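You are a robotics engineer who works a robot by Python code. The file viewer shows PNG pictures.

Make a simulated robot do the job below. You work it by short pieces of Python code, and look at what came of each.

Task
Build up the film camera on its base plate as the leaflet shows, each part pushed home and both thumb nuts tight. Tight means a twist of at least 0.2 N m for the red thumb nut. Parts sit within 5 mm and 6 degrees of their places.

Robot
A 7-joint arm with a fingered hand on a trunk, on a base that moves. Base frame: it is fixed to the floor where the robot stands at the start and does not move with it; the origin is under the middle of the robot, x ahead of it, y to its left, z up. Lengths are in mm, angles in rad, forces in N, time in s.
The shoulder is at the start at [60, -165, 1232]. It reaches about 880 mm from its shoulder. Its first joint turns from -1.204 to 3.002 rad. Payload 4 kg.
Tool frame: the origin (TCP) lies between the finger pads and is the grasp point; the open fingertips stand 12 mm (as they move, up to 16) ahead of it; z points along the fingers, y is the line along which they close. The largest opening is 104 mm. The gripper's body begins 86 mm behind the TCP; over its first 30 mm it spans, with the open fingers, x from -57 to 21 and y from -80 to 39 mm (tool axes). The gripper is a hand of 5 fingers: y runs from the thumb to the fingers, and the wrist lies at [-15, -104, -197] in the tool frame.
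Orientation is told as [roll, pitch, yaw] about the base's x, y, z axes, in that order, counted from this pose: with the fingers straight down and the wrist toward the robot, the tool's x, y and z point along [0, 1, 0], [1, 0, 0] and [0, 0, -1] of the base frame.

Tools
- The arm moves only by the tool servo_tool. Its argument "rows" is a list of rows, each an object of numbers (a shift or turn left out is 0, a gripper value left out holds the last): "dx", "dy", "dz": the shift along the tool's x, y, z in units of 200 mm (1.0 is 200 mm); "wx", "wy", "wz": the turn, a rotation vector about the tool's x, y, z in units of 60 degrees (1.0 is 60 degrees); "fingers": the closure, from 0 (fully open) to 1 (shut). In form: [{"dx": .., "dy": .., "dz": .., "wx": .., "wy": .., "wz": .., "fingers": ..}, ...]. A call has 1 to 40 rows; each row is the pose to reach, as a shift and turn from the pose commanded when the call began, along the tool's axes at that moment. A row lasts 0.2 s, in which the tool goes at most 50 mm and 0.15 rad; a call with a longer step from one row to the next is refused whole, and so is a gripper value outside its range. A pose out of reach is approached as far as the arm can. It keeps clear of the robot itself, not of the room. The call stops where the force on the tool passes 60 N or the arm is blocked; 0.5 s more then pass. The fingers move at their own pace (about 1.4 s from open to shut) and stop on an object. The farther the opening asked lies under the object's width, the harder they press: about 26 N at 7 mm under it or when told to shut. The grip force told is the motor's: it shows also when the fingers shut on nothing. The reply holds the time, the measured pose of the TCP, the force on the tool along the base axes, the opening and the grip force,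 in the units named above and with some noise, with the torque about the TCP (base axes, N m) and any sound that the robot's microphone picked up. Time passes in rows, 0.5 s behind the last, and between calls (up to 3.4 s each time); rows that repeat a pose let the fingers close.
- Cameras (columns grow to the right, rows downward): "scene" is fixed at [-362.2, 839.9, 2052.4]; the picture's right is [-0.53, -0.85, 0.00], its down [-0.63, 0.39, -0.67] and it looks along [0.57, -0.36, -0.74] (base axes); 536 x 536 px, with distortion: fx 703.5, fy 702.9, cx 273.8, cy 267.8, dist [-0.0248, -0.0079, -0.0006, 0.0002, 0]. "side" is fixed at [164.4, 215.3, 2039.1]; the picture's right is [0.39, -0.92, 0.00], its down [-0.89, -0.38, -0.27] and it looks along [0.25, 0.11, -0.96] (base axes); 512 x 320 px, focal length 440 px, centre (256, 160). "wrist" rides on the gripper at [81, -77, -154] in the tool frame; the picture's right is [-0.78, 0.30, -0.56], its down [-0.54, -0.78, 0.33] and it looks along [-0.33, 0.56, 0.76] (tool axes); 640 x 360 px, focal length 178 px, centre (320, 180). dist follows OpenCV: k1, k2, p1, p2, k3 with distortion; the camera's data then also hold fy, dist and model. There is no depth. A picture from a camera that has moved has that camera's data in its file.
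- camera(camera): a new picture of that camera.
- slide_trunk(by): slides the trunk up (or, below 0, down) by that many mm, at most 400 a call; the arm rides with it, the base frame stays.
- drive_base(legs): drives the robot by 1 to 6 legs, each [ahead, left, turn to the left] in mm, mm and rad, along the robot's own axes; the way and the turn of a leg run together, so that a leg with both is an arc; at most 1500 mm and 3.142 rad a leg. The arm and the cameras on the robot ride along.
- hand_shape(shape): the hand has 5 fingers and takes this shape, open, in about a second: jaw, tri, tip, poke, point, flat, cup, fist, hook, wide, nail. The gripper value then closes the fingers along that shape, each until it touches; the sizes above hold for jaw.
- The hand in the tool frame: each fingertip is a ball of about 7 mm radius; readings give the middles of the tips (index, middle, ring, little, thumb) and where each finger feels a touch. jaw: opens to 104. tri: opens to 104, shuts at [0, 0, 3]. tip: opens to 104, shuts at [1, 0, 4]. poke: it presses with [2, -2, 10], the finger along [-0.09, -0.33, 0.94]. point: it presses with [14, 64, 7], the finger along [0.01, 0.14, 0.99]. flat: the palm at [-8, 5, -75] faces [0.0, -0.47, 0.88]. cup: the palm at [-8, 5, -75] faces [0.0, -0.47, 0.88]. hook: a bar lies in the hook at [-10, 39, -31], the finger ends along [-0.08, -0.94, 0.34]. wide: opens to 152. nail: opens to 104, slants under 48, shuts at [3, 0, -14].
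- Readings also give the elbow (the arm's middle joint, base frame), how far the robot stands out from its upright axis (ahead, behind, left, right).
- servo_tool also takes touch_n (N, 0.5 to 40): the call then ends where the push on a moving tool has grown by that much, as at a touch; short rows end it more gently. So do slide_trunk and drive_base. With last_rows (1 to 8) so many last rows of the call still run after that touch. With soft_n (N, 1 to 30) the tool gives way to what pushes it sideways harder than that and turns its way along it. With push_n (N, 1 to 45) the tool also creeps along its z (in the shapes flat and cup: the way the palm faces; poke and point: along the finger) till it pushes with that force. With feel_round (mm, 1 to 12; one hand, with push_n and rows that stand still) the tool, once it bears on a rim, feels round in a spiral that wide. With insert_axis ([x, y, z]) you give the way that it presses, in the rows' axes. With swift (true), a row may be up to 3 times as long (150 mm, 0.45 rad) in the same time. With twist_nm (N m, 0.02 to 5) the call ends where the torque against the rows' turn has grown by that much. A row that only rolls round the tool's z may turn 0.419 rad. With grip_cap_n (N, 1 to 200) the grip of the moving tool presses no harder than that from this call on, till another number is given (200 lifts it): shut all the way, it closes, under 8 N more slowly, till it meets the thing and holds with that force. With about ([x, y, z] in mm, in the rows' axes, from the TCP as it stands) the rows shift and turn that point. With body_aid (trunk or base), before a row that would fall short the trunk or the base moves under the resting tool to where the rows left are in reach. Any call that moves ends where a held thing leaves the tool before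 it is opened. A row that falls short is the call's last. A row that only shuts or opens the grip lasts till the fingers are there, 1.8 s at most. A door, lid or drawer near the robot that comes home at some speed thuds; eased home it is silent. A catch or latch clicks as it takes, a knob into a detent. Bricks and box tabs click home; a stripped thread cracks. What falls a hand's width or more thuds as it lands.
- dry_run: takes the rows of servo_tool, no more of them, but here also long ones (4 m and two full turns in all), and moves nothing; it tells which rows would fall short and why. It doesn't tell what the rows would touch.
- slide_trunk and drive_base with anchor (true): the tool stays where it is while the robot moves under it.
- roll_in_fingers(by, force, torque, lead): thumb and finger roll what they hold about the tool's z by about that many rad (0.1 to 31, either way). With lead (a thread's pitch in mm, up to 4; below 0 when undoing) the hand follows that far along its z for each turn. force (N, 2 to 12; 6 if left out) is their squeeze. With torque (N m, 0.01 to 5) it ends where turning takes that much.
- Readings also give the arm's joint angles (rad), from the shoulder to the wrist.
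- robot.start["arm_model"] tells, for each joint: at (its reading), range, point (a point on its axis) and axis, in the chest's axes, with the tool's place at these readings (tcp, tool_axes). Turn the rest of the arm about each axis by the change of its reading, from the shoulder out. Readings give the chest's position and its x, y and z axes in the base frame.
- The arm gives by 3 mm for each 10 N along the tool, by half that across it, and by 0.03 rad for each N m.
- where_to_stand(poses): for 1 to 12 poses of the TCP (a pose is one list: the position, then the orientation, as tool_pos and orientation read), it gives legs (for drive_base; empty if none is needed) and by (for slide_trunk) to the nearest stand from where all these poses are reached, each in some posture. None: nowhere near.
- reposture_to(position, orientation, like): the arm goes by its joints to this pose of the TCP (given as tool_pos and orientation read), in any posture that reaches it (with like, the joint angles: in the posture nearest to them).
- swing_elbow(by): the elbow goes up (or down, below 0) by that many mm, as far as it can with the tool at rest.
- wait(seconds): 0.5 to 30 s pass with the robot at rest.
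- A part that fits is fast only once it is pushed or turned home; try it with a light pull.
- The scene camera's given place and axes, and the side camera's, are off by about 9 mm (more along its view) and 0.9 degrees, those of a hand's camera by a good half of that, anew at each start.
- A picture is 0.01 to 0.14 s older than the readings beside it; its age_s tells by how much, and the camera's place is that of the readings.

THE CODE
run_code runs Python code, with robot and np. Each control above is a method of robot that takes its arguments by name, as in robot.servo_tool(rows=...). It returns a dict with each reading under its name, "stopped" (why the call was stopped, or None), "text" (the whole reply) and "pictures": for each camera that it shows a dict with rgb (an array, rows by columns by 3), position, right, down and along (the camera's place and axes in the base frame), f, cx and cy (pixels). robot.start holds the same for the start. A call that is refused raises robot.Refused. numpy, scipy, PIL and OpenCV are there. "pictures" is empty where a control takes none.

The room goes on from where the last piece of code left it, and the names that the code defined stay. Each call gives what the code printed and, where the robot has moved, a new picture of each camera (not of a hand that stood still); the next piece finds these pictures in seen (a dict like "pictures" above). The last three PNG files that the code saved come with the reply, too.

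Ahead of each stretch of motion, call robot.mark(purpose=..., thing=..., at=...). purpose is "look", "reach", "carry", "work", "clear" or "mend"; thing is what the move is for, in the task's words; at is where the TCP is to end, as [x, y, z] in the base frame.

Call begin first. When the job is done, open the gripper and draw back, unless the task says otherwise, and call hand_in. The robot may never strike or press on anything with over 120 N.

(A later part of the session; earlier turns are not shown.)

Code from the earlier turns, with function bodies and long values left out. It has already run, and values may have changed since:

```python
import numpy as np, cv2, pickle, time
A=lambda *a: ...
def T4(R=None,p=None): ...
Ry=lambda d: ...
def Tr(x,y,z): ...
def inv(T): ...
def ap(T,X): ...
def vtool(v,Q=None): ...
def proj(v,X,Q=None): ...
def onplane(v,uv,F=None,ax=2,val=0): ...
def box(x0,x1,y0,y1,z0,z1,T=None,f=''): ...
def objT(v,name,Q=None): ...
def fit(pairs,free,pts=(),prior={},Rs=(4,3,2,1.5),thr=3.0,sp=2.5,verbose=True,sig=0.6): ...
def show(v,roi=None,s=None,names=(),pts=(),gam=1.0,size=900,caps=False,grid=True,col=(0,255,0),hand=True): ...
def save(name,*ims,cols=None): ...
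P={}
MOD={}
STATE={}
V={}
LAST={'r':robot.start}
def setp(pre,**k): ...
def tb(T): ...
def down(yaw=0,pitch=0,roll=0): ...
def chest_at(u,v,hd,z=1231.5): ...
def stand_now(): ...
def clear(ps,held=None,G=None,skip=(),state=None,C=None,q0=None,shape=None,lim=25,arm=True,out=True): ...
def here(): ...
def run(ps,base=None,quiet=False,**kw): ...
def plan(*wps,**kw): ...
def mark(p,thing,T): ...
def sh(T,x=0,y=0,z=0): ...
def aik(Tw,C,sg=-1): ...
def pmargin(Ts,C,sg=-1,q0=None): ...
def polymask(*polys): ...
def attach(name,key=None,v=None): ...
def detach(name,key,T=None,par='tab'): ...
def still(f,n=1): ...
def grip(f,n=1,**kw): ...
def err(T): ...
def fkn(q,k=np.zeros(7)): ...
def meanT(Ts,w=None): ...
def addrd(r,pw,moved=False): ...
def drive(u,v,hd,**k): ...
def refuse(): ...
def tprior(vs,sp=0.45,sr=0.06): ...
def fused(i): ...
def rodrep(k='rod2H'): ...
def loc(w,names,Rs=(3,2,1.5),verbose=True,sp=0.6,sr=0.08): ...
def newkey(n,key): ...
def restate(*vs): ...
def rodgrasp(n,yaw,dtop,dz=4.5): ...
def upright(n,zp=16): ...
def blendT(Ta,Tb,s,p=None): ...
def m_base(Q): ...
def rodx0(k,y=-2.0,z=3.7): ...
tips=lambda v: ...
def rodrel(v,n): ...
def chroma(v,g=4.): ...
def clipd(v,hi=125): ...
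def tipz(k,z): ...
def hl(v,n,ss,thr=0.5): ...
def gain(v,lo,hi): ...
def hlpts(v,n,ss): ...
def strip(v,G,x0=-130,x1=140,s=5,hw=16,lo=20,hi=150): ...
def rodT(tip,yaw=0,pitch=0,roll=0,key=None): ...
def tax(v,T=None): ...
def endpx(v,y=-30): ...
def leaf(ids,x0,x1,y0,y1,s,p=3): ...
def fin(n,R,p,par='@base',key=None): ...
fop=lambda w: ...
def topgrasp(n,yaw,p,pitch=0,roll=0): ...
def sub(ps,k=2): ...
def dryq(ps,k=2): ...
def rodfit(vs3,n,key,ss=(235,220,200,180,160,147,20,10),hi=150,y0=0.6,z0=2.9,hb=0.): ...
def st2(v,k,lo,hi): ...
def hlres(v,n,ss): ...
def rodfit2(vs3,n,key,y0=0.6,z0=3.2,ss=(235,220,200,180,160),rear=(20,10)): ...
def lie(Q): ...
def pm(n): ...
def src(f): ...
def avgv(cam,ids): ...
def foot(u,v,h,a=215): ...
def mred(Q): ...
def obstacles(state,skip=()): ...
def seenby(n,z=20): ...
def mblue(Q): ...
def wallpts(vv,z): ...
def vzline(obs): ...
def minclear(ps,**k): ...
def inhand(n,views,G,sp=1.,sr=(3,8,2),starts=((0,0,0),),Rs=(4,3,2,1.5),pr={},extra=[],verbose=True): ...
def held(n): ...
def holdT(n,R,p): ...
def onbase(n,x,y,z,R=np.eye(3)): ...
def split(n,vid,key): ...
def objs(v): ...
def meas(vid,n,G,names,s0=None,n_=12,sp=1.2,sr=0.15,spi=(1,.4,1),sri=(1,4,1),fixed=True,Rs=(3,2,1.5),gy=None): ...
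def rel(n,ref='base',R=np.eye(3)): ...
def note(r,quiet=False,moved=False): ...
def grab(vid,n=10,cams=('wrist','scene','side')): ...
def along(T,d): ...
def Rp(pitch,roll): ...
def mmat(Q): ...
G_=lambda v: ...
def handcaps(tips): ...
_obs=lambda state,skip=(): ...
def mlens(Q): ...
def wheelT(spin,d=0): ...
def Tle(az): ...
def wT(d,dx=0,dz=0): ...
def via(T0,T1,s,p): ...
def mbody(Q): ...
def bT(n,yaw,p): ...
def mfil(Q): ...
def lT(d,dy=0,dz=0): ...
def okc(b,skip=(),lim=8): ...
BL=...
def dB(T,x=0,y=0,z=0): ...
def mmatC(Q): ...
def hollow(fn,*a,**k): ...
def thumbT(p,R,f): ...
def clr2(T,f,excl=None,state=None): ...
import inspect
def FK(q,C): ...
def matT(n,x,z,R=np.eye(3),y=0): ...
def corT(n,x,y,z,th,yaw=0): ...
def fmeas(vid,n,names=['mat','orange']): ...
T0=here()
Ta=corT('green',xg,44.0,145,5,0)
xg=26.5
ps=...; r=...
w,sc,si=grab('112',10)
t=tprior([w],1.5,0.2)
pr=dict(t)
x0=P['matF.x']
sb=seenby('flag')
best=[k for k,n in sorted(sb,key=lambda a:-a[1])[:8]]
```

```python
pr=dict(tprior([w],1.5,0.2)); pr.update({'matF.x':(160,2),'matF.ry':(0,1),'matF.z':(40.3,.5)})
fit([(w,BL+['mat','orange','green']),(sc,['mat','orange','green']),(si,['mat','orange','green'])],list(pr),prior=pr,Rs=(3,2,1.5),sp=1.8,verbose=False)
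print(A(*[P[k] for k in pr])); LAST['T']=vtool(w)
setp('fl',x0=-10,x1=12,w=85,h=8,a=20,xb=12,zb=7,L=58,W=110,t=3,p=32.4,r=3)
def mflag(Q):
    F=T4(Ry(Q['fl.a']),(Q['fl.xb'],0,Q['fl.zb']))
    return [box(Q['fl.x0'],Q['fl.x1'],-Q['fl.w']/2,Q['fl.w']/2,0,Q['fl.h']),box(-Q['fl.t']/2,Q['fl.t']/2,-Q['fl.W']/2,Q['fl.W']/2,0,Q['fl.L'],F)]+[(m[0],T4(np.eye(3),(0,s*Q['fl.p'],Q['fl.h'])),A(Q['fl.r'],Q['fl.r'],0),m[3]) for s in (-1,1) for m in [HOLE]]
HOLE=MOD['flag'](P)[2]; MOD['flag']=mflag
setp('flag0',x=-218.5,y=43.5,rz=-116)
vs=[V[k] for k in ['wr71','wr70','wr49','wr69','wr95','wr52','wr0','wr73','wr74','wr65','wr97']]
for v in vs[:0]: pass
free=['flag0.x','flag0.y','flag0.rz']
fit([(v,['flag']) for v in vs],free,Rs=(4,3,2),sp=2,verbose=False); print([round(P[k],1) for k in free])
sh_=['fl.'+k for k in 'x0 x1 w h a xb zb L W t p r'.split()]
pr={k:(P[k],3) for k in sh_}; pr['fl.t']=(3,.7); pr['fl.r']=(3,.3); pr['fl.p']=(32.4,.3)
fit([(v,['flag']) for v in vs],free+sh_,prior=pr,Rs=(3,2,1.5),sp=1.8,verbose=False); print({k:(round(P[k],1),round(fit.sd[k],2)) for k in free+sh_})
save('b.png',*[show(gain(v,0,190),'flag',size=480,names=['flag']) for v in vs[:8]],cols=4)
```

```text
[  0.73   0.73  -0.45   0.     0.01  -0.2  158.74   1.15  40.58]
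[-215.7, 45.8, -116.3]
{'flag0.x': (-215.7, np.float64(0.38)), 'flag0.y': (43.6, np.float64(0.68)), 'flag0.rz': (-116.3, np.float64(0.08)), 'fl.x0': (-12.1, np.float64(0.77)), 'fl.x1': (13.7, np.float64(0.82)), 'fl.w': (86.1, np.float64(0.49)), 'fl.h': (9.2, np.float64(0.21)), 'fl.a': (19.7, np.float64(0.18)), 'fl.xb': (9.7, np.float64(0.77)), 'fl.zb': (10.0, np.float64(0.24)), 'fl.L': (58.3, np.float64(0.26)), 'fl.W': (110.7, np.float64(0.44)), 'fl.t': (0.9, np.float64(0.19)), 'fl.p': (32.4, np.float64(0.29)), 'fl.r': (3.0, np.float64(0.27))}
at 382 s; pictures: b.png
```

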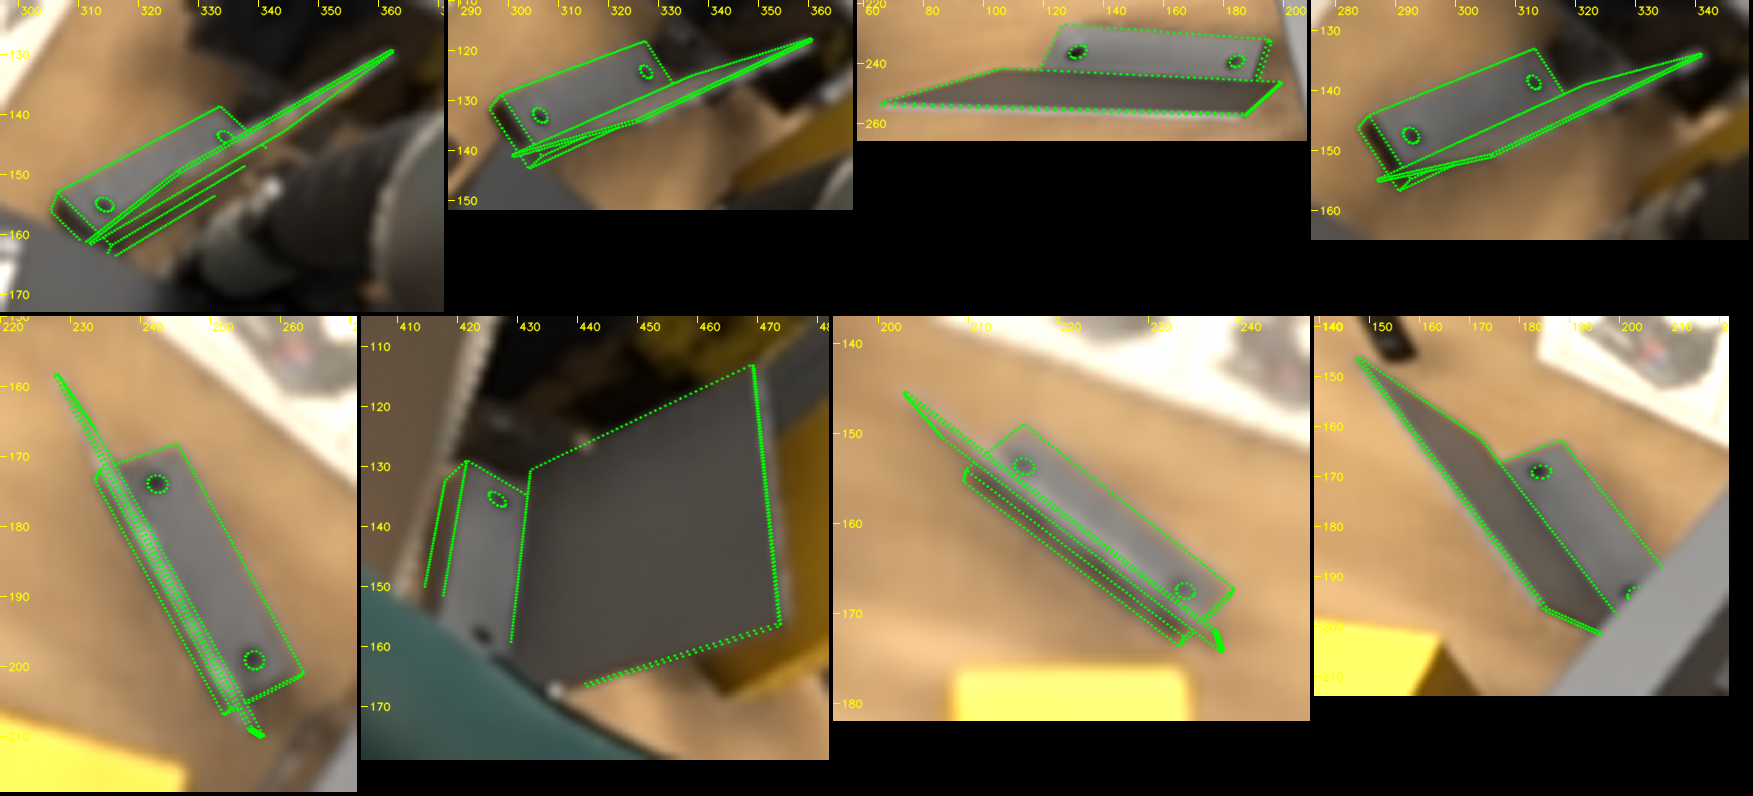

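```python
P['fl.t']=2.4; P['fl.xb']=10.2
pr={k:(P[k],1) for k in sh_ if k not in ('fl.t','fl.r','fl.p')}
fit([(v,['flag']) for v in vs],free+list(pr),prior=pr,Rs=(2,1.5),sp=1.8,verbose=False); print({k:(round(P[k],1)) for k in free+sh_})
def flapG(d=16):
    F=T4(Ry(P['fl.a']),(P['fl.xb'],0,P['fl.zb'])); return F@T4(down(90),(0,0,P['fl.L']-d))
GF=flapG(); Tp=objT(STATE,'flag')@GF; Tq=objT(STATE,'mat')@Tr(55.4,0,146)@GF
print(np.round(tb(Tp),2)); print(np.round(tb(Tq),2))
for st in [(-372,-537,92),(-300,-537,92),(-250,-520,92),(-200,-500,92),(-150,-500,92),(-100,-520,92),(-50,-540,92),(0,-548,92)]:
    C=chest_at(*st,1266); print(st,[np.round([pmargin([T],C,sg) for sg in (-1,1)],2).tolist() for T in (Tp,Tq,dB(Tq,0,0,40))])
```

```text
{'flag0.x': -215.7, 'flag0.y': 43.4, 'flag0.rz': -116.4, 'fl.x0': -12.3, 'fl.x1': 13.7, 'fl.w': 86.2, 'fl.h': 9.2, 'fl.a': 19.7, 'fl.xb': 10.1, 'fl.zb': 10.0, 'fl.L': 59.5, 'fl.W': 110.3, 'fl.t': 2.4, 'fl.p': 32.4, 'fl.r': 3.0}
[[  -0.9     0.42    0.15 -226.72]
 [   0.44    0.84    0.3    21.16]
 [   0.      0.34   -0.94   50.9 ]
 [   0.      0.      0.      1.  ]]
[[ -0.    -0.93  -0.36 243.68]
 [ -1.     0.     0.    -3.85]
 [  0.     0.36  -0.93 235.83]
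 [  0.     0.     0.     1.  ]]
(-372, -537, 92) [[0.56, 0.23], [-1.06, -1.06], [-1.06, -1.06]]
(-300, -537, 92) [[0.46, 0.29], [-0.6, -0.6], [-0.6, -0.6]]
(-250, -520, 92) [[0.37, 0.29], [-0.19, -0.19], [-0.19, -0.19]]
(-200, -500, 92) [[0.31, 0.31], [0.14, 0.17], [0.1, 0.13]]
(-150, -500, 92) [[0.32, 0.32], [0.27, 0.34], [0.24, 0.32]]
(-100, -520, 92) [[0.28, 0.28], [0.36, 0.45], [0.33, 0.41]]
(-50, -540, 92) [[0.23, 0.19], [0.43, 0.56], [0.4, 0.52]]
(0, -548, 92) [[0.06, 0.04], [0.49, 0.65], [0.47, 0.62]]
at 382 s; pictures: none, as the robot has not moved
```

```python
T0=here(); Tpre=sh(Tp,0,0,-42)
mark('clear','green filter',dB(T0,0,0,45))
r=run([(dB(T0,0,0,0.5),fop(42)),(dB(T0,0,0,1),fop(50)),(dB(T0,0,0,4),fop(52)),(dB(T0,0,0,16),fop(52)),(dB(T0,0,0,34),fop(52)),(dB(T0,0,0,46),fop(52))])
r=note(robot.hand_shape(shape='tri')); LAST['f']=0
T1=here()
ps=plan((via(T1,Tpre,0.25,(60,-5,262)),0.2),(via(T1,Tpre,0.7,(-140,0,235)),0.45),(sh(Tp,0,0,-95),fop(36)),(Tpre,fop(36),22))
b=clear(ps); s_=dryq(ps); print(s_)
b2=clear([(Tp,fop(36)),(Tp,fop(3))],skip=('flag',))
if s_=='OK' and okc(b,lim=6):
    mark('reach','flag',Tp); r=run(ps)
    w,sc,si=grab('113',10); loc(w,['base','leaf','body','yel','mon','ant1','ant2','flag'],sp=2,sr=.2)
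    print(np.round(ap(inv(objT(STATE,'flag')@GF)@here(),np.array(r['fingertips'])),1))
    save('a.png',show(gain(w,0,200),'flag',size=900,names=['flag','yel','mon']))
```

```text
t 384.7 stop:None | tcp [191.   -3.  247.6] F [ 0.4 -0.1  0.8] M [ 0.01 -0.03 -0.02] open 52.0 grip 0.1 
t 385.6 stop:None | tcp [191.   -3.  247.6] F [-0.7  0.5  0.3] M [-0.01  0.03 -0.01] open 100.1 grip 0.0 
clear(20): yel -25(palm@16), table -24(thumb@16), flag -13(idx@16), mon 0(lit@14) | ik err 0.001, margins [1.39 0.99 0.78 0.3  1.23 0.48 0.99], qend [ 1.08  0.72 -1.76  1.84  0.08 -1.52  1.97]
OK
clear(2): yel 10(thumb@0) | ik err 0.000, margins [1.82 1.16 0.83 0.58 2.72 0.43 1.08], qend [ 1.15  0.75 -1.73  1.93  0.14 -1.58  1.92]
at 386 s; pictures: scene, wrist, side
```

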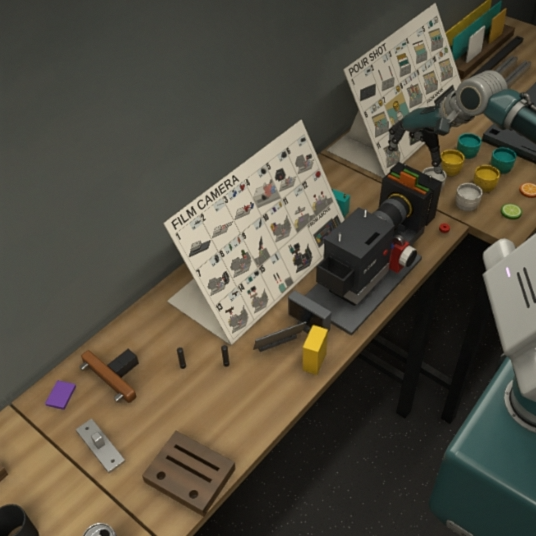

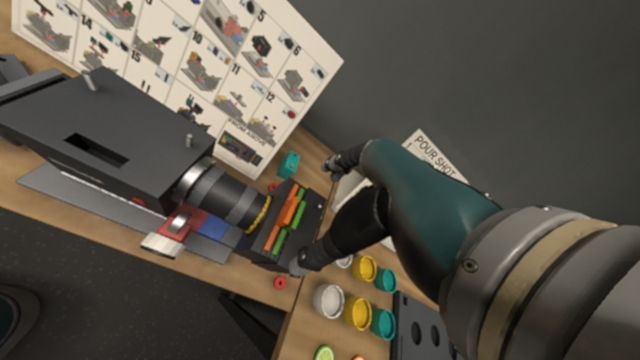

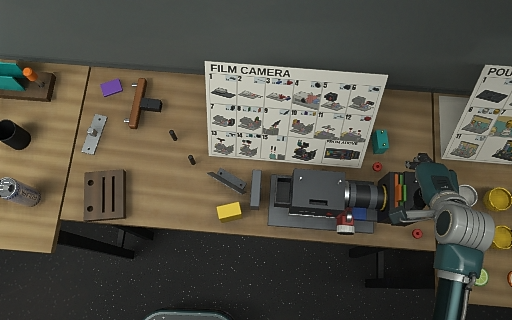

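```python
w,sc,si=grab('113',8)
pr=dict(tprior([w],1.5,0.2)); pr.update({'matF.x':(158.7,1.5),'matF.ry':(0.5,1)})
fit([(w,BL+['mat','orange','green']),(sc,['mat','orange','green']),(si,['mat','orange','green'])],list(pr),prior=pr,Rs=(3,2,1.5),sp=1.8,verbose=False)
print(A(*[P[k] for k in pr])); LAST['T']=vtool(w)
def tl(T,x=0,y=0,z=0): return T@Tr(x,y,z)
T1=here(); Tpre=tl(Tp,z=-40)
ps=plan((via(T1,Tpre,0.25,(60,-5,262)),0.2),(via(T1,Tpre,0.7,(-150,0,235)),0.45),(tl(Tp,z=-95),fop(36)),(Tpre,fop(36),22))
b=clear(ps); s_=dryq(ps); print(s_)
if s_=='OK' and okc(b,lim=6):
    mark('reach','flag',Tp); r=run(ps)
    w,sc,si=grab('114',10); loc(w,['base','leaf','body','yel','mon','ant1','ant2','flag'],sp=2,sr=.2)
    print(np.round(ap(inv(objT(STATE,'flag')@GF)@here(),np.array(r['fingertips'])),1))
    save('a.png',show(gain(w,0,200),'flag',size=900,names=['flag','yel','mon']))
```

```text
[  0.4    0.6    0.46   0.07  -0.19  -0.22 159.11   0.69]
clear(16): yel 19(thumb@15), flag 23(idx@15) | ik err 0.002, margins [1.39 0.99 0.81 0.28 1.23 0.28 1.08], qend [ 1.24  0.77 -1.76  2.04  0.22 -1.65  1.93]
OK
t 389.3 stop:None | tcp [-235.8    9.1   90.4] F [-0.3 -0.1  0.2] M [0.   0.01 0.  ] open 34.9 grip 0.0 
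loc [ 0.14  0.62 -0.04 -0.01 -0.04 -0.15]
[[  11.6   25.   -38.2]
 [  -6.1   23.7  -38.1]
 [ -22.    -7.   -97.1]
 [ -33.    -8.6 -104.5]
 [   2.9  -26.5  -39.3]]
at 389 s; pictures: scene, wrist, side, a.png
```

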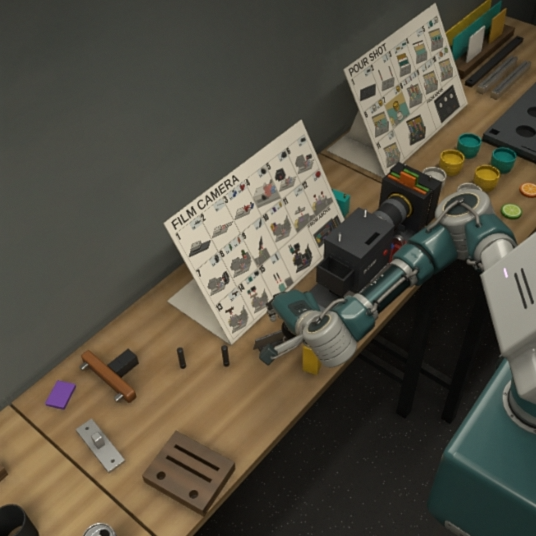

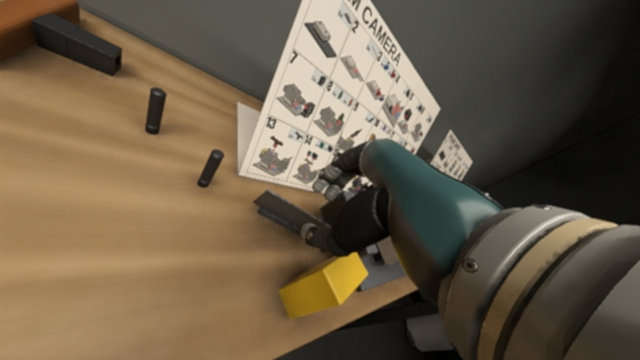

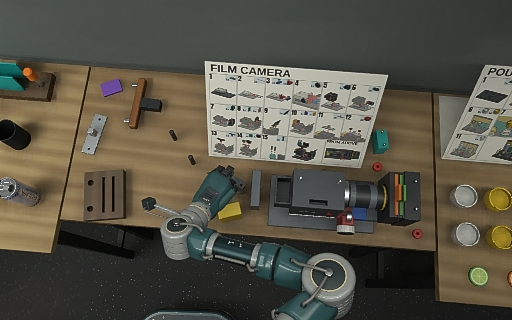

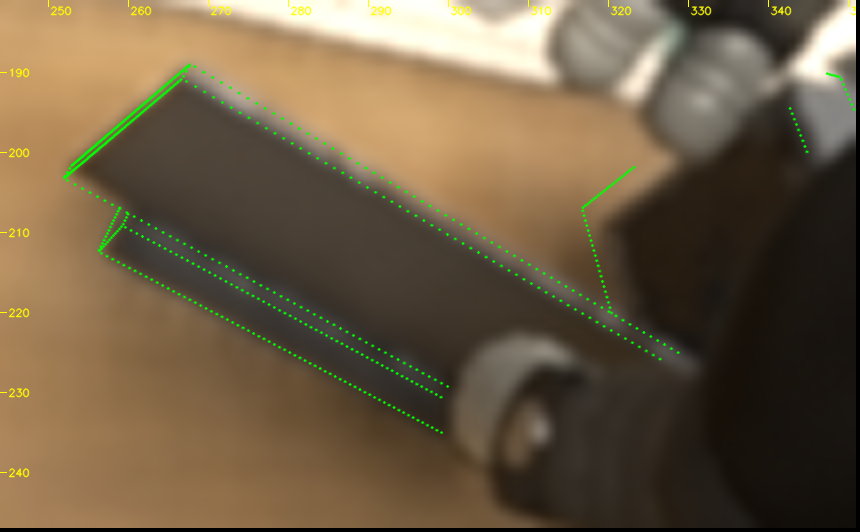

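```python
T0=here(); Tp2=tl(Tp,y=0.5)
ps=[(blendT(T0,Tp2,s),fop(o)) for s,o in ((0.12,34),(0.26,30),(0.4,28),(0.54,26),(0.68,24),(0.8,22),(0.92,20),(1,20))]
r=run(ps,touch_n=3)
assert r['stopped'] is None
w,sc,si=grab('115',8); loc(w,['leaf','yel','ant1','ant2','flag'],sp=1,sr=.1); print(np.round(inv(Tp)@here(),2)[:3,3])
r=grip(1,3,grip_cap_n=200); print(r['fingertips'])
attach('flag'); G0=held('flag').copy(); print(np.round(G0,2))
w,sc,si=meas('116','flag',G0,['leaf','yel','ant1','ant2'],spi=(1,1,1),sri=(4,1,2),fixed=False)
save('a.png',show(gain(w,0,200),'flag',size=900,names=['flag']))
```

```text
t 392.3 stop:None | tcp [-223.4   22.3   50.6] F [-0.1 -0.3  0.8] M [-0.04  0.    0.01] open 19.6 grip 0.0 
loc [ 0.51 -0.1  -0.01  0.1  -0.07 -0.14]
[-2.1  1.5  1.1]
t 394.0 stop:None | tcp [-223.3   22.2   50.3] F [ 0.5 -0.8  1.1] M [-0.   -0.04 -0.01] open 0.0 grip 25.5 {'mean force': [-0.01, -0.2, 0.29], 'touch': [[9.7, -1.4, 3.7], [-9.2, -0.7, 3.1], None, None, [-0.6, -3.2, 2.1]]}
[[10.6, 2.8, 3.8], [-9.4, 2.7, 2.7], [-25.4, -7.3, -60.9], [-35.9, -7.6, -66.4], [1.2, -7.0, 2.6]]
[[-0.   -1.   -0.01  3.  ]
 [-0.94  0.    0.34  4.04]
 [-0.34  0.01 -0.94 54.82]
 [ 0.    0.    0.    1.  ]]
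loc [ 0.61 -0.41 -0.    0.12 -0.05 -0.07] inhand [-0.25  0.22 -0.22  2.37 -0.41  2.08]
at 394 s; pictures: scene, wrist, side, a.png
```

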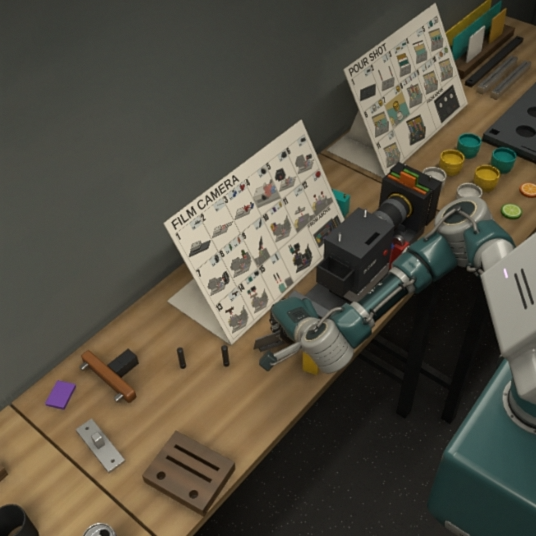

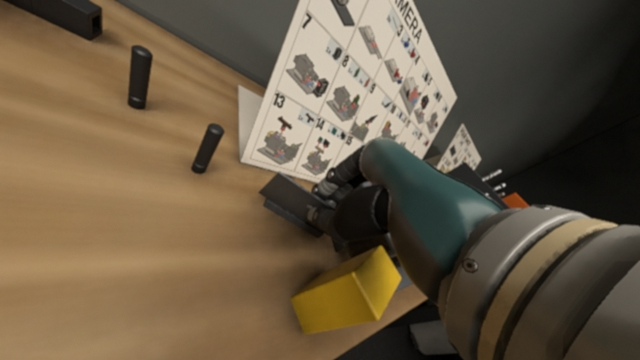

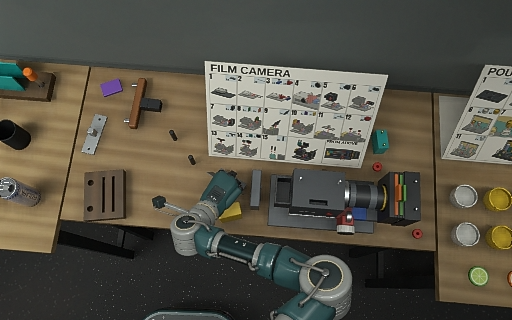

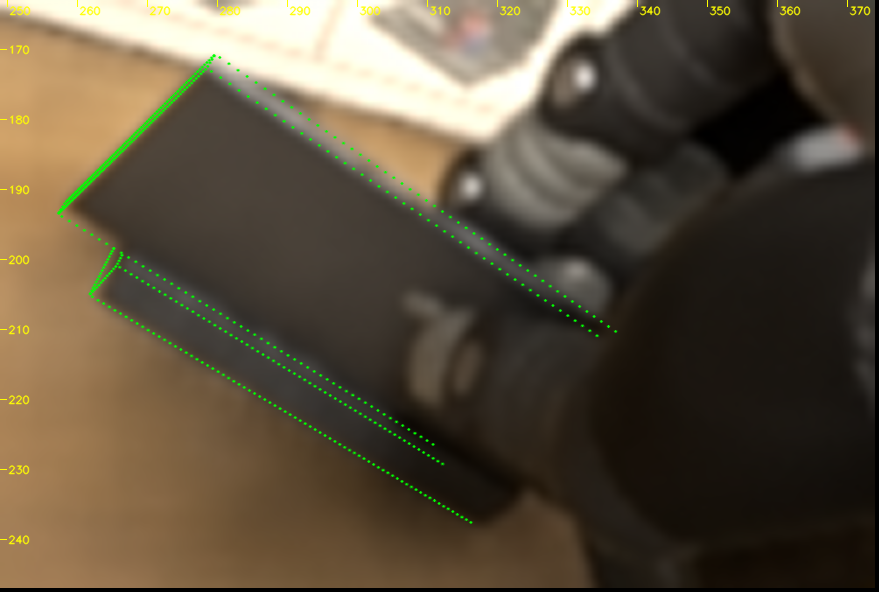

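```python
def flagT(z,R=np.eye(3),x=0,y=0): return objT(STATE,'mat')@T4(R,(55.4+x,y,146+z))@inv(held('flag'))
T0=here(); u0,v0,h0,z0=stand_now(); C0=chest_at(u0,v0,h0,z0)
for st in [(-100,-525,92),(-60,-535,92)]:
    C1=chest_at(*st,z0); Tend=C0@inv(C1)@flagT(55); print(st,np.round(tb(Tend)[:3,3]))
    ps=plan((dB(T0,0,0,12),None,10),(dB(T0,-3,-3,70),None),(via(T0,Tend,0.15,(-215,10,200)),None),(via(T0,Tend,0.55,(-150,0,285)),None),(Tend,None))
    b=clear(ps[2:],held='flag'); s_=dryq(ps); print(s_)
    if s_=='OK' and okc(b,lim=6): break
pl=[(flagT(z),None) for z in (55,30,0)]
print(pmargin([T for T,f in pl],C1))
if s_=='OK' and okc(b,lim=6):
    mark('carry','flag',flagT(0)); r=run(ps); print(r['joint angles'])
    w,sc,si=meas('117','flag',held('flag').copy(),BL,spi=(1,1,1),sri=(4,3,2))
    save('a.png',show(gain(w,0,200),'flag',size=700,names=['flag']),show(gain(sc,0,160),'flag',size=700,names=['flag']))
```

```text
(-100, -525, 92) [-30. -11. 291.]
clear(18): mon* 14(HELD@0) | ik err 0.001, margins [1.26 1.1  0.84 0.25 0.27 0.31 1.13], qend [ 1.57  1.17 -1.5   1.04  2.58 -1.7  -1.59]
OK
0.2934313499946022
t 398.5 stop:None | tcp [-29.3 -13.7 288.9] F [ 0.4 -0.1 -0.6] M [0.01 0.01 0.02] open 0.0 grip 26.1 {'touch': [[10.2, -1.9, 3.6], [-9.4, -1.3, 2.9], None, None, [1.8, -3.6, 3.3]]}
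[1.545, 1.182, -1.459, 1.059, 2.567, -1.703, -1.592]
loc [-1.42  0.53 -0.7   0.08  0.49 -0.05] inhand [ 0.85 -0.48  0.96  5.03  4.45 -4.25]
at 398 s; pictures: scene, wrist, side, a.png
```

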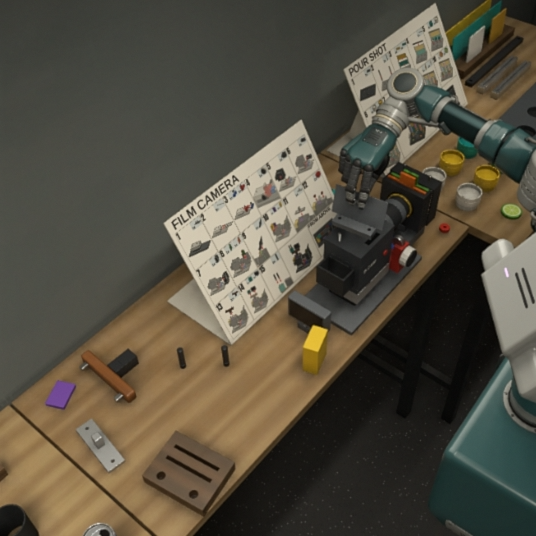

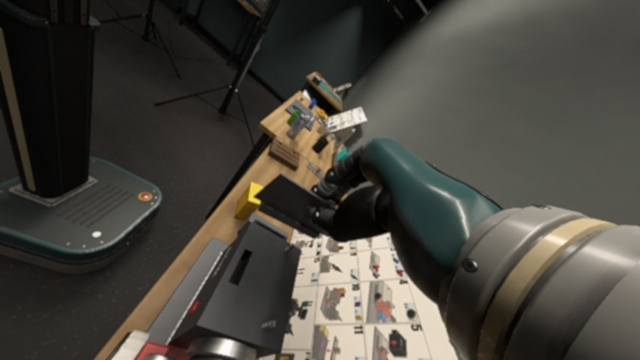

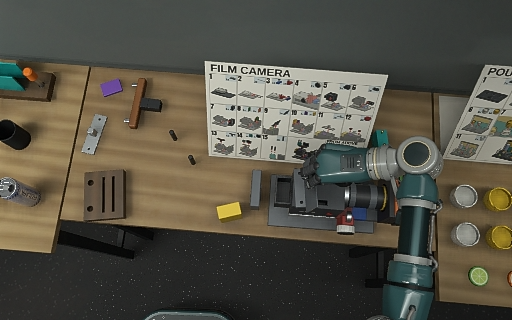

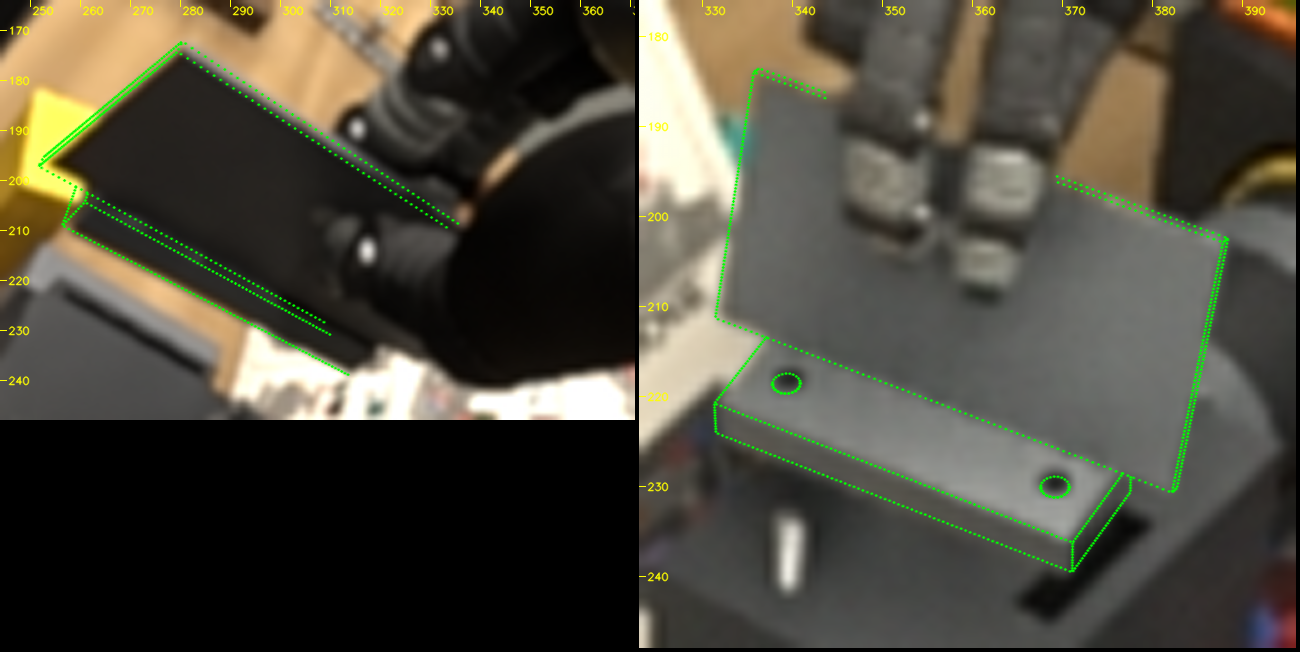

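```python
D=rel('flag','mat')
drive(-100,-525,92)
w,sc,si=meas('118','flag',held('flag').copy(),BL+['mat','orange','green'],sp=2.5,sr=.25,spi=(.7,.7,.7),sri=(2,2,2)); D=rel('flag','mat')
T0=here(); Ta=flagT(14+5)
ps=plan((Ta,None,12),wmax=0.05)
b=clear(ps,held='flag'); s_=dryq(ps); print(s_)
if s_=='OK' and okc(b,lim=2.5):
    r=run(ps+[ps[-1]])
    w,sc,si=meas('119','flag',held('flag').copy(),BL+['mat','orange','green'],spi=(.7,.7,.7),sri=(2,2,2),Rs=(2,1.5,1.2),n_=16); D=rel('flag','mat')
    print(ap(D,A(0,-32.4,0)),ap(D,A(0,32.4,0)))
    save('a.png',show(gain(w,0,120),(200,160,350,300),s=7,names=['flag','mat']))
    save('b.png',show(gain(sc,0,140),'flag',size=800,names=['flag','mat']),show(gain(si,0,140),'flag',size=800,names=['flag','mat']))
```

```text
flag in mat [-209.82  -16.45  194.25] [-2.21 -5.07  6.25]
t 401.1 stop:None | tcp [235.1  -0.5 289.4] F [-0.   0.3 -0.9] M [0.03 0.02 0.02] open 0.0 grip 25.9 {'touch': [[8.8, -1.4, 3.5], [-9.4, -1.1, 2.8], None, None, [0.9, -3.4, 3.2]]}
stand [-103.9 -523.8   92.3 1275.7]
loc [-0.94 -0.07 -1.15  0.02 -0.09 -0.05] inhand [ 0.24  0.41  0.95  1.   -2.16  2.44]
flag in mat [ 55.07  -1.02 196.99] [-0.92 -6.07  2.97]
clear(5): mat* 5(HELD@4), green* 14(HELD@3), orange* 25(HELD@3) | ik err 0.001, margins [1.44 1.37 1.12 0.99 0.27 0.3  1.35], qend [ 1.29  1.19 -1.24  1.02  2.59 -1.68 -1.65]
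OK
t 403.1 stop:None | tcp [241.5  -0.7 256. ] F [-0.7 -0.5 -0.3] M [-0.   -0.01  0.  ] open 0.0 grip 25.6 {'touch': [[8.5, -1.9, 4.1], [-9.2, -1.0, 2.9], None, None, [1.2, -2.6, 2.2]]}
loc [-0.82 -0.72 -1.56  0.05 -0.08 -0.04] inhand [-0.23 -0.57  0.35  0.4   0.7   0.75]
flag in mat [ 57.11  -0.61 164.05] [-0.68 -0.37 -0.23]
[ 56.97 -33.01 164.44] [ 57.24  31.79 163.67]
at 403 s; pictures: scene, wrist, side, a.png, b.png
```

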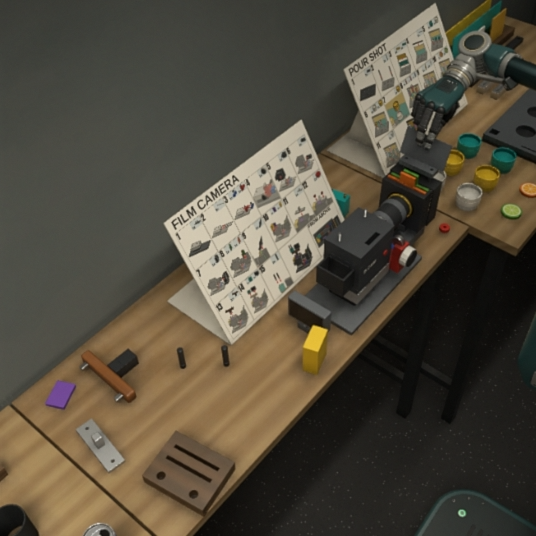

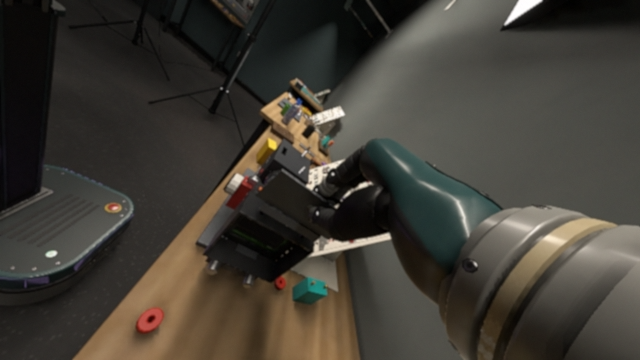

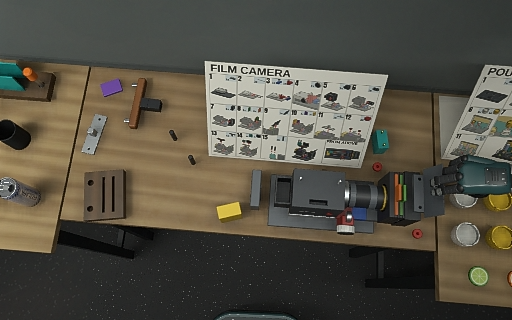

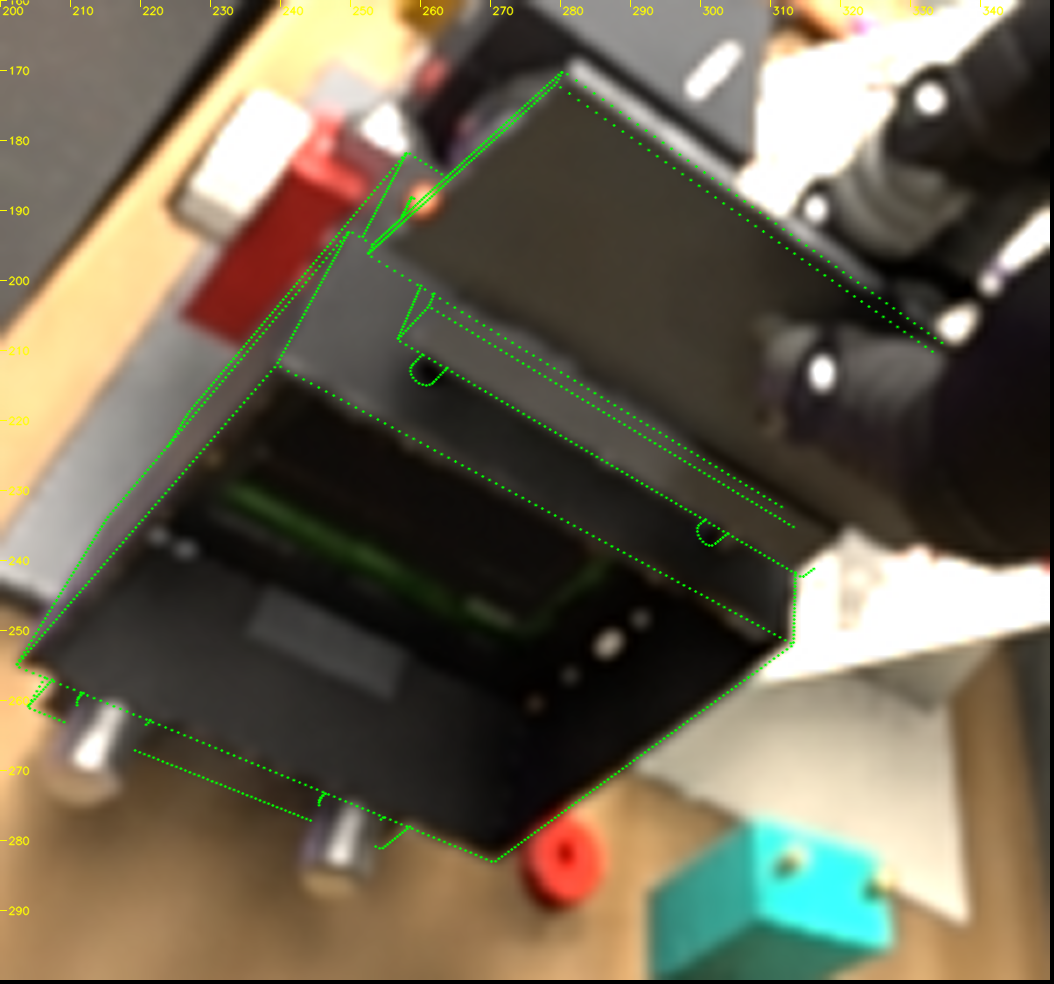

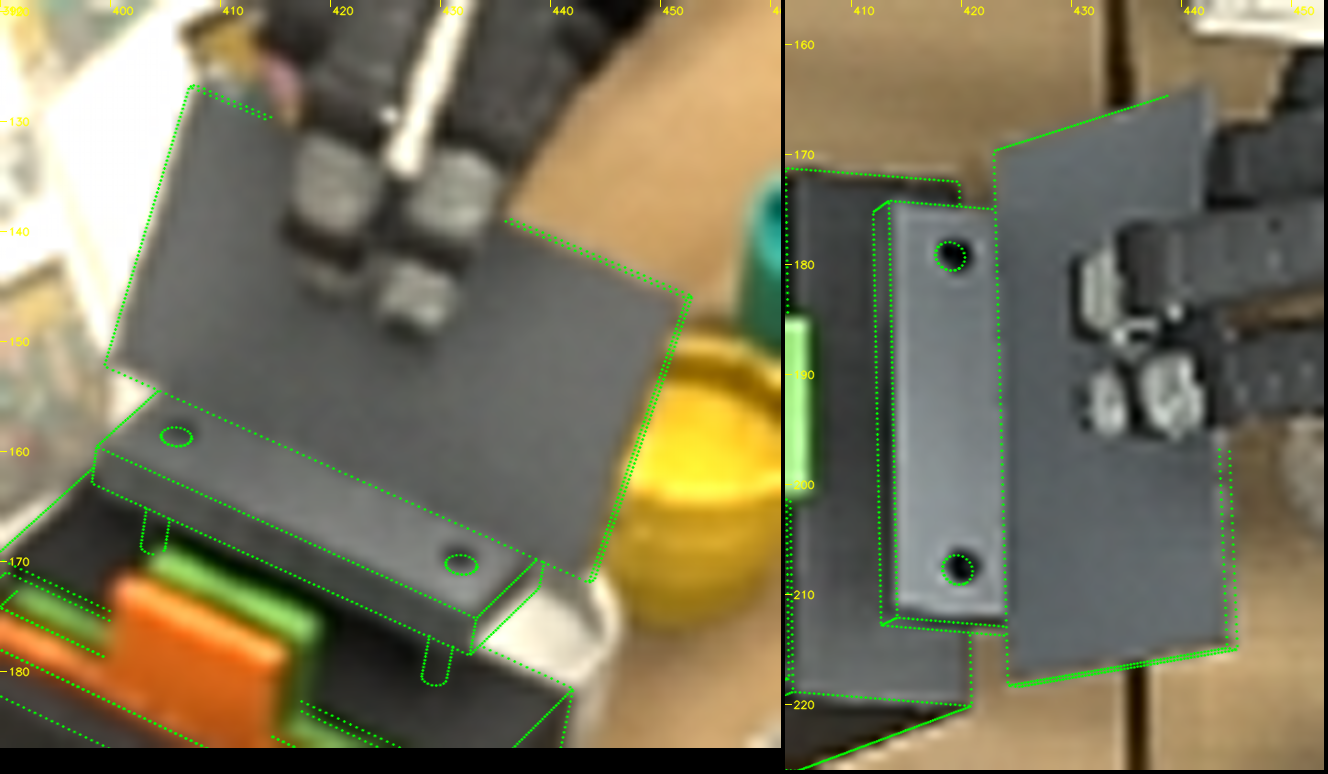

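```python
P['fl.hx']=0.5
def mflag(Q):
    F=T4(Ry(Q['fl.a']),(Q['fl.xb'],0,Q['fl.zb']))
    return [box(Q['fl.x0'],Q['fl.x1'],-Q['fl.w']/2,Q['fl.w']/2,0,Q['fl.h']),box(-Q['fl.t']/2,Q['fl.t']/2,-Q['fl.W']/2,Q['fl.W']/2,0,Q['fl.L'],F)]+[(HOLE[0],T4(np.eye(3),(Q['fl.hx'],s*Q['fl.p'],Q['fl.h'])),A(Q['fl.r'],Q['fl.r'],0),HOLE[3]) for s in (-1,1)]
MOD['flag']=mflag
print([k for k in V if k.endswith('119')])
def blob(v,p,rad=2.6,dark=True):
    im=v['img'].astype(float).mean(-1); c=np.array(p,float)
    for it in range(6):
        yy,xx=np.mgrid[int(c[1])-6:int(c[1])+7,int(c[0])-6:int(c[0])+7]; d=np.hypot(xx-c[0],yy-c[1]); a=im[yy,xx]
        bg=np.median(a[(d>rad)&(d<rad+1.3)]); wt=np.clip((bg-a) if dark else (a-bg),0,None)*np.clip(rad+.5-d,0,1)
        c=A((wt*xx).sum(),(wt*yy).sum())/wt.sum()
    return c
Fh=here()@held('flag')
for vid in ('118','119'):
  for cam in ('sc','si'):
    v=V[cam+vid]; F=objT(v['state'],'flag',v) if 0 else None
for v in (sc,si):
    for s in (-1,1):
        X=ap(Fh,A(0,s*32.4,9.2)); uv=proj(v,X); c=blob(v,uv); print(v['cam'],s,np.round(c-uv,2),np.round(onplane(v,c,F=Fh,ax=2,val=9.2),2))
Mt=objT(STATE,'mat')
v=V['si113']
for s in (-1,1):
    X=ap(Mt,A(55.4,s*32.4,159)); uv=proj(v,X); c=blob(v,uv,dark=False); print('pin',s,np.round(c-uv,2),np.round(onplane(v,c,F=Mt,ax=2,val=159),2))
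```

```text
['wr119', 'sc119', 'si119']
scene -1 [-0.55 -1.5 ] [  3.65 -28.85   9.2 ]
scene 1 [ 0.03 -1.51] [ 4.53 35.2   9.2 ]
side -1 [ 0.06 -0.87] [  0.18 -30.45   9.2 ]
side 1 [ 0.11 -0.67] [ 0.28 33.98  9.2 ]
pin -1 [0.57 3.62] [ 56.5  -40.47 159.  ]
pin 1 [0.24 0.02] [ 55.94  32.4  159.  ]
at 403 s; pictures: none, as the robot has not moved
```

```python
pairs=[(V[c+i],['flag']) for c in('sc','si') for i in ('117','118','119')]
fit(pairs,['fl.hx','fl.p','fl.r'],Rs=(1.5,1.2),sp=0.7,verbose=False); print({k:(round(P[k],2),round(fit.sd[k],2)) for k in ['fl.hx','fl.p','fl.r']})
ks=['m.px','m.py','m.ph','m.pr']; old={k:P[k] for k in ks}; print(old)
fit([(V['wr92'],['mat']),(V['si92'],['mat']),(V['sc92'],['mat']),(V['si113'],['mat']),(V['sc113'],['mat']),(V['wr113'],['mat'])],ks,prior={k:(P[k],1) for k in ks},Rs=(2,1.5),sp=0.8,verbose=False); print({k:(round(P[k],2),round(fit.sd[k],2)) for k in ks})
def zoom(v,X,r=9,s=24,lo=0,hi=140,names=()):
    c=proj(v,X); return show(gain(v,lo,hi),(int(c[0])-r,int(c[1])-r,int(c[0])+r,int(c[1])+r),s=s,names=names)
save('a.png',*[zoom(v,ap(Fh,A(0,s*32.4,9.2)),r=7,names=['flag']) for v in (sc,si) for s in (-1,1)],*[zoom(v,ap(Mt,A(55.4,s*32.4,153)),r=7,names=['mat'],hi=110) for v in (V['sc113'],V['si114']) for s in (-1,1)],cols=4)
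```

```text
{'fl.hx': (1.17, np.float64(1.34)), 'fl.p': (32.06, np.float64(1.27)), 'fl.r': (2.96, np.float64(0.94))}
{'m.px': 55.427052515469164, 'm.py': 32.42856203594987, 'm.ph': 14, 'm.pr': 2.4157381278792167}
{'m.px': (55.98, np.float64(0.6)), 'm.py': (31.97, np.float64(0.22)), 'm.ph': (13.73, np.float64(0.42)), 'm.pr': (2.29, np.float64(0.19))}
at 403 s; pictures: a.png
```

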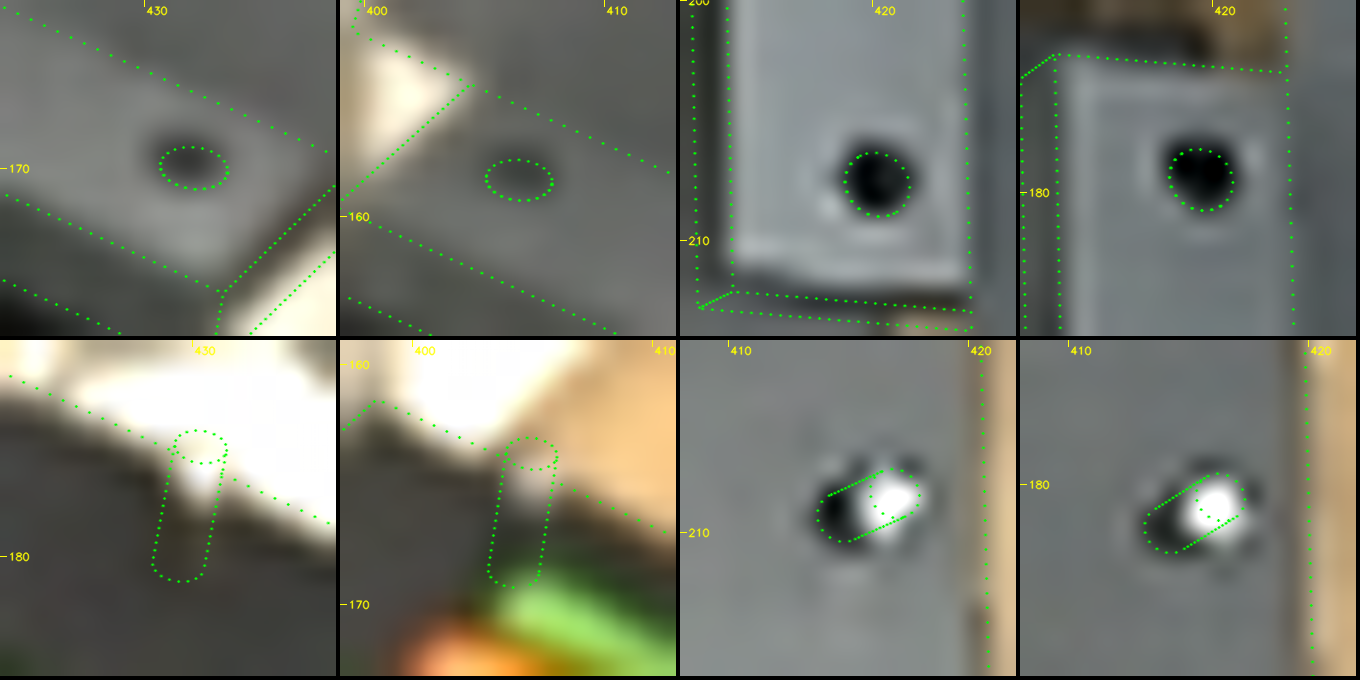

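```python
P['fl.hx']=1.0; P['m.px']=55.7; P['m.py']=P['fl.p']=32.1; P['m.ph']=13
T0=here(); fx,fy=-0.7,-0.5
ps=[(blendT(T0,flagT(16,x=fx,y=fy),0.6),None)]+[(flagT(z,x=fx,y=fy),None) for z in (16,15,13.6,12.2,10.8,9,7,5)]
r=run(ps,touch_n=2.5); err(ps[-1][0])
def flmeas(vid):
    w,sc,si=meas(vid,'flag',held('flag').copy(),BL+['mat','orange','green'],spi=(.7,.7,.7),sri=(2,2,2),Rs=(2,1.5,1.2),n_=16); D=rel('flag','mat')
    print(ap(D,A(1,-32.1,0)),ap(D,A(1,32.1,0)))
    save('b.png',show(gain(sc,0,140),'flag',size=700,names=['flag','mat']),show(gain(si,0,140),'flag',size=700,names=['flag','mat']))
    return w,sc,si
w,sc,si=flmeas('120')
```

```text
t 405.4 stop:None | tcp [240.5  -1.2 241.3] F [ 0.3  0.1 -0.8] M [0.01 0.01 0.02] open 0.0 grip 26.0 {'touch': [[8.9, -1.4, 4.7], [-8.2, -0.9, 3.8], None, None, [0.6, -2.8, 2.3]]}
err tool axes [ 0.05 -1.18  1.24] [0.06 0.21 0.42]
loc [-0.88 -0.33 -1.85 -0.09 -0.13 -0.11] inhand [-0.36  0.07  0.19  0.08  0.02  0.03]
flag in mat [ 54.77  -0.26 149.71] [-0.35  0.02 -0.26]
[ 55.62 -32.37 149.91] [ 55.91  31.83 149.51]
at 405 s; pictures: scene, wrist, side, b.png
```

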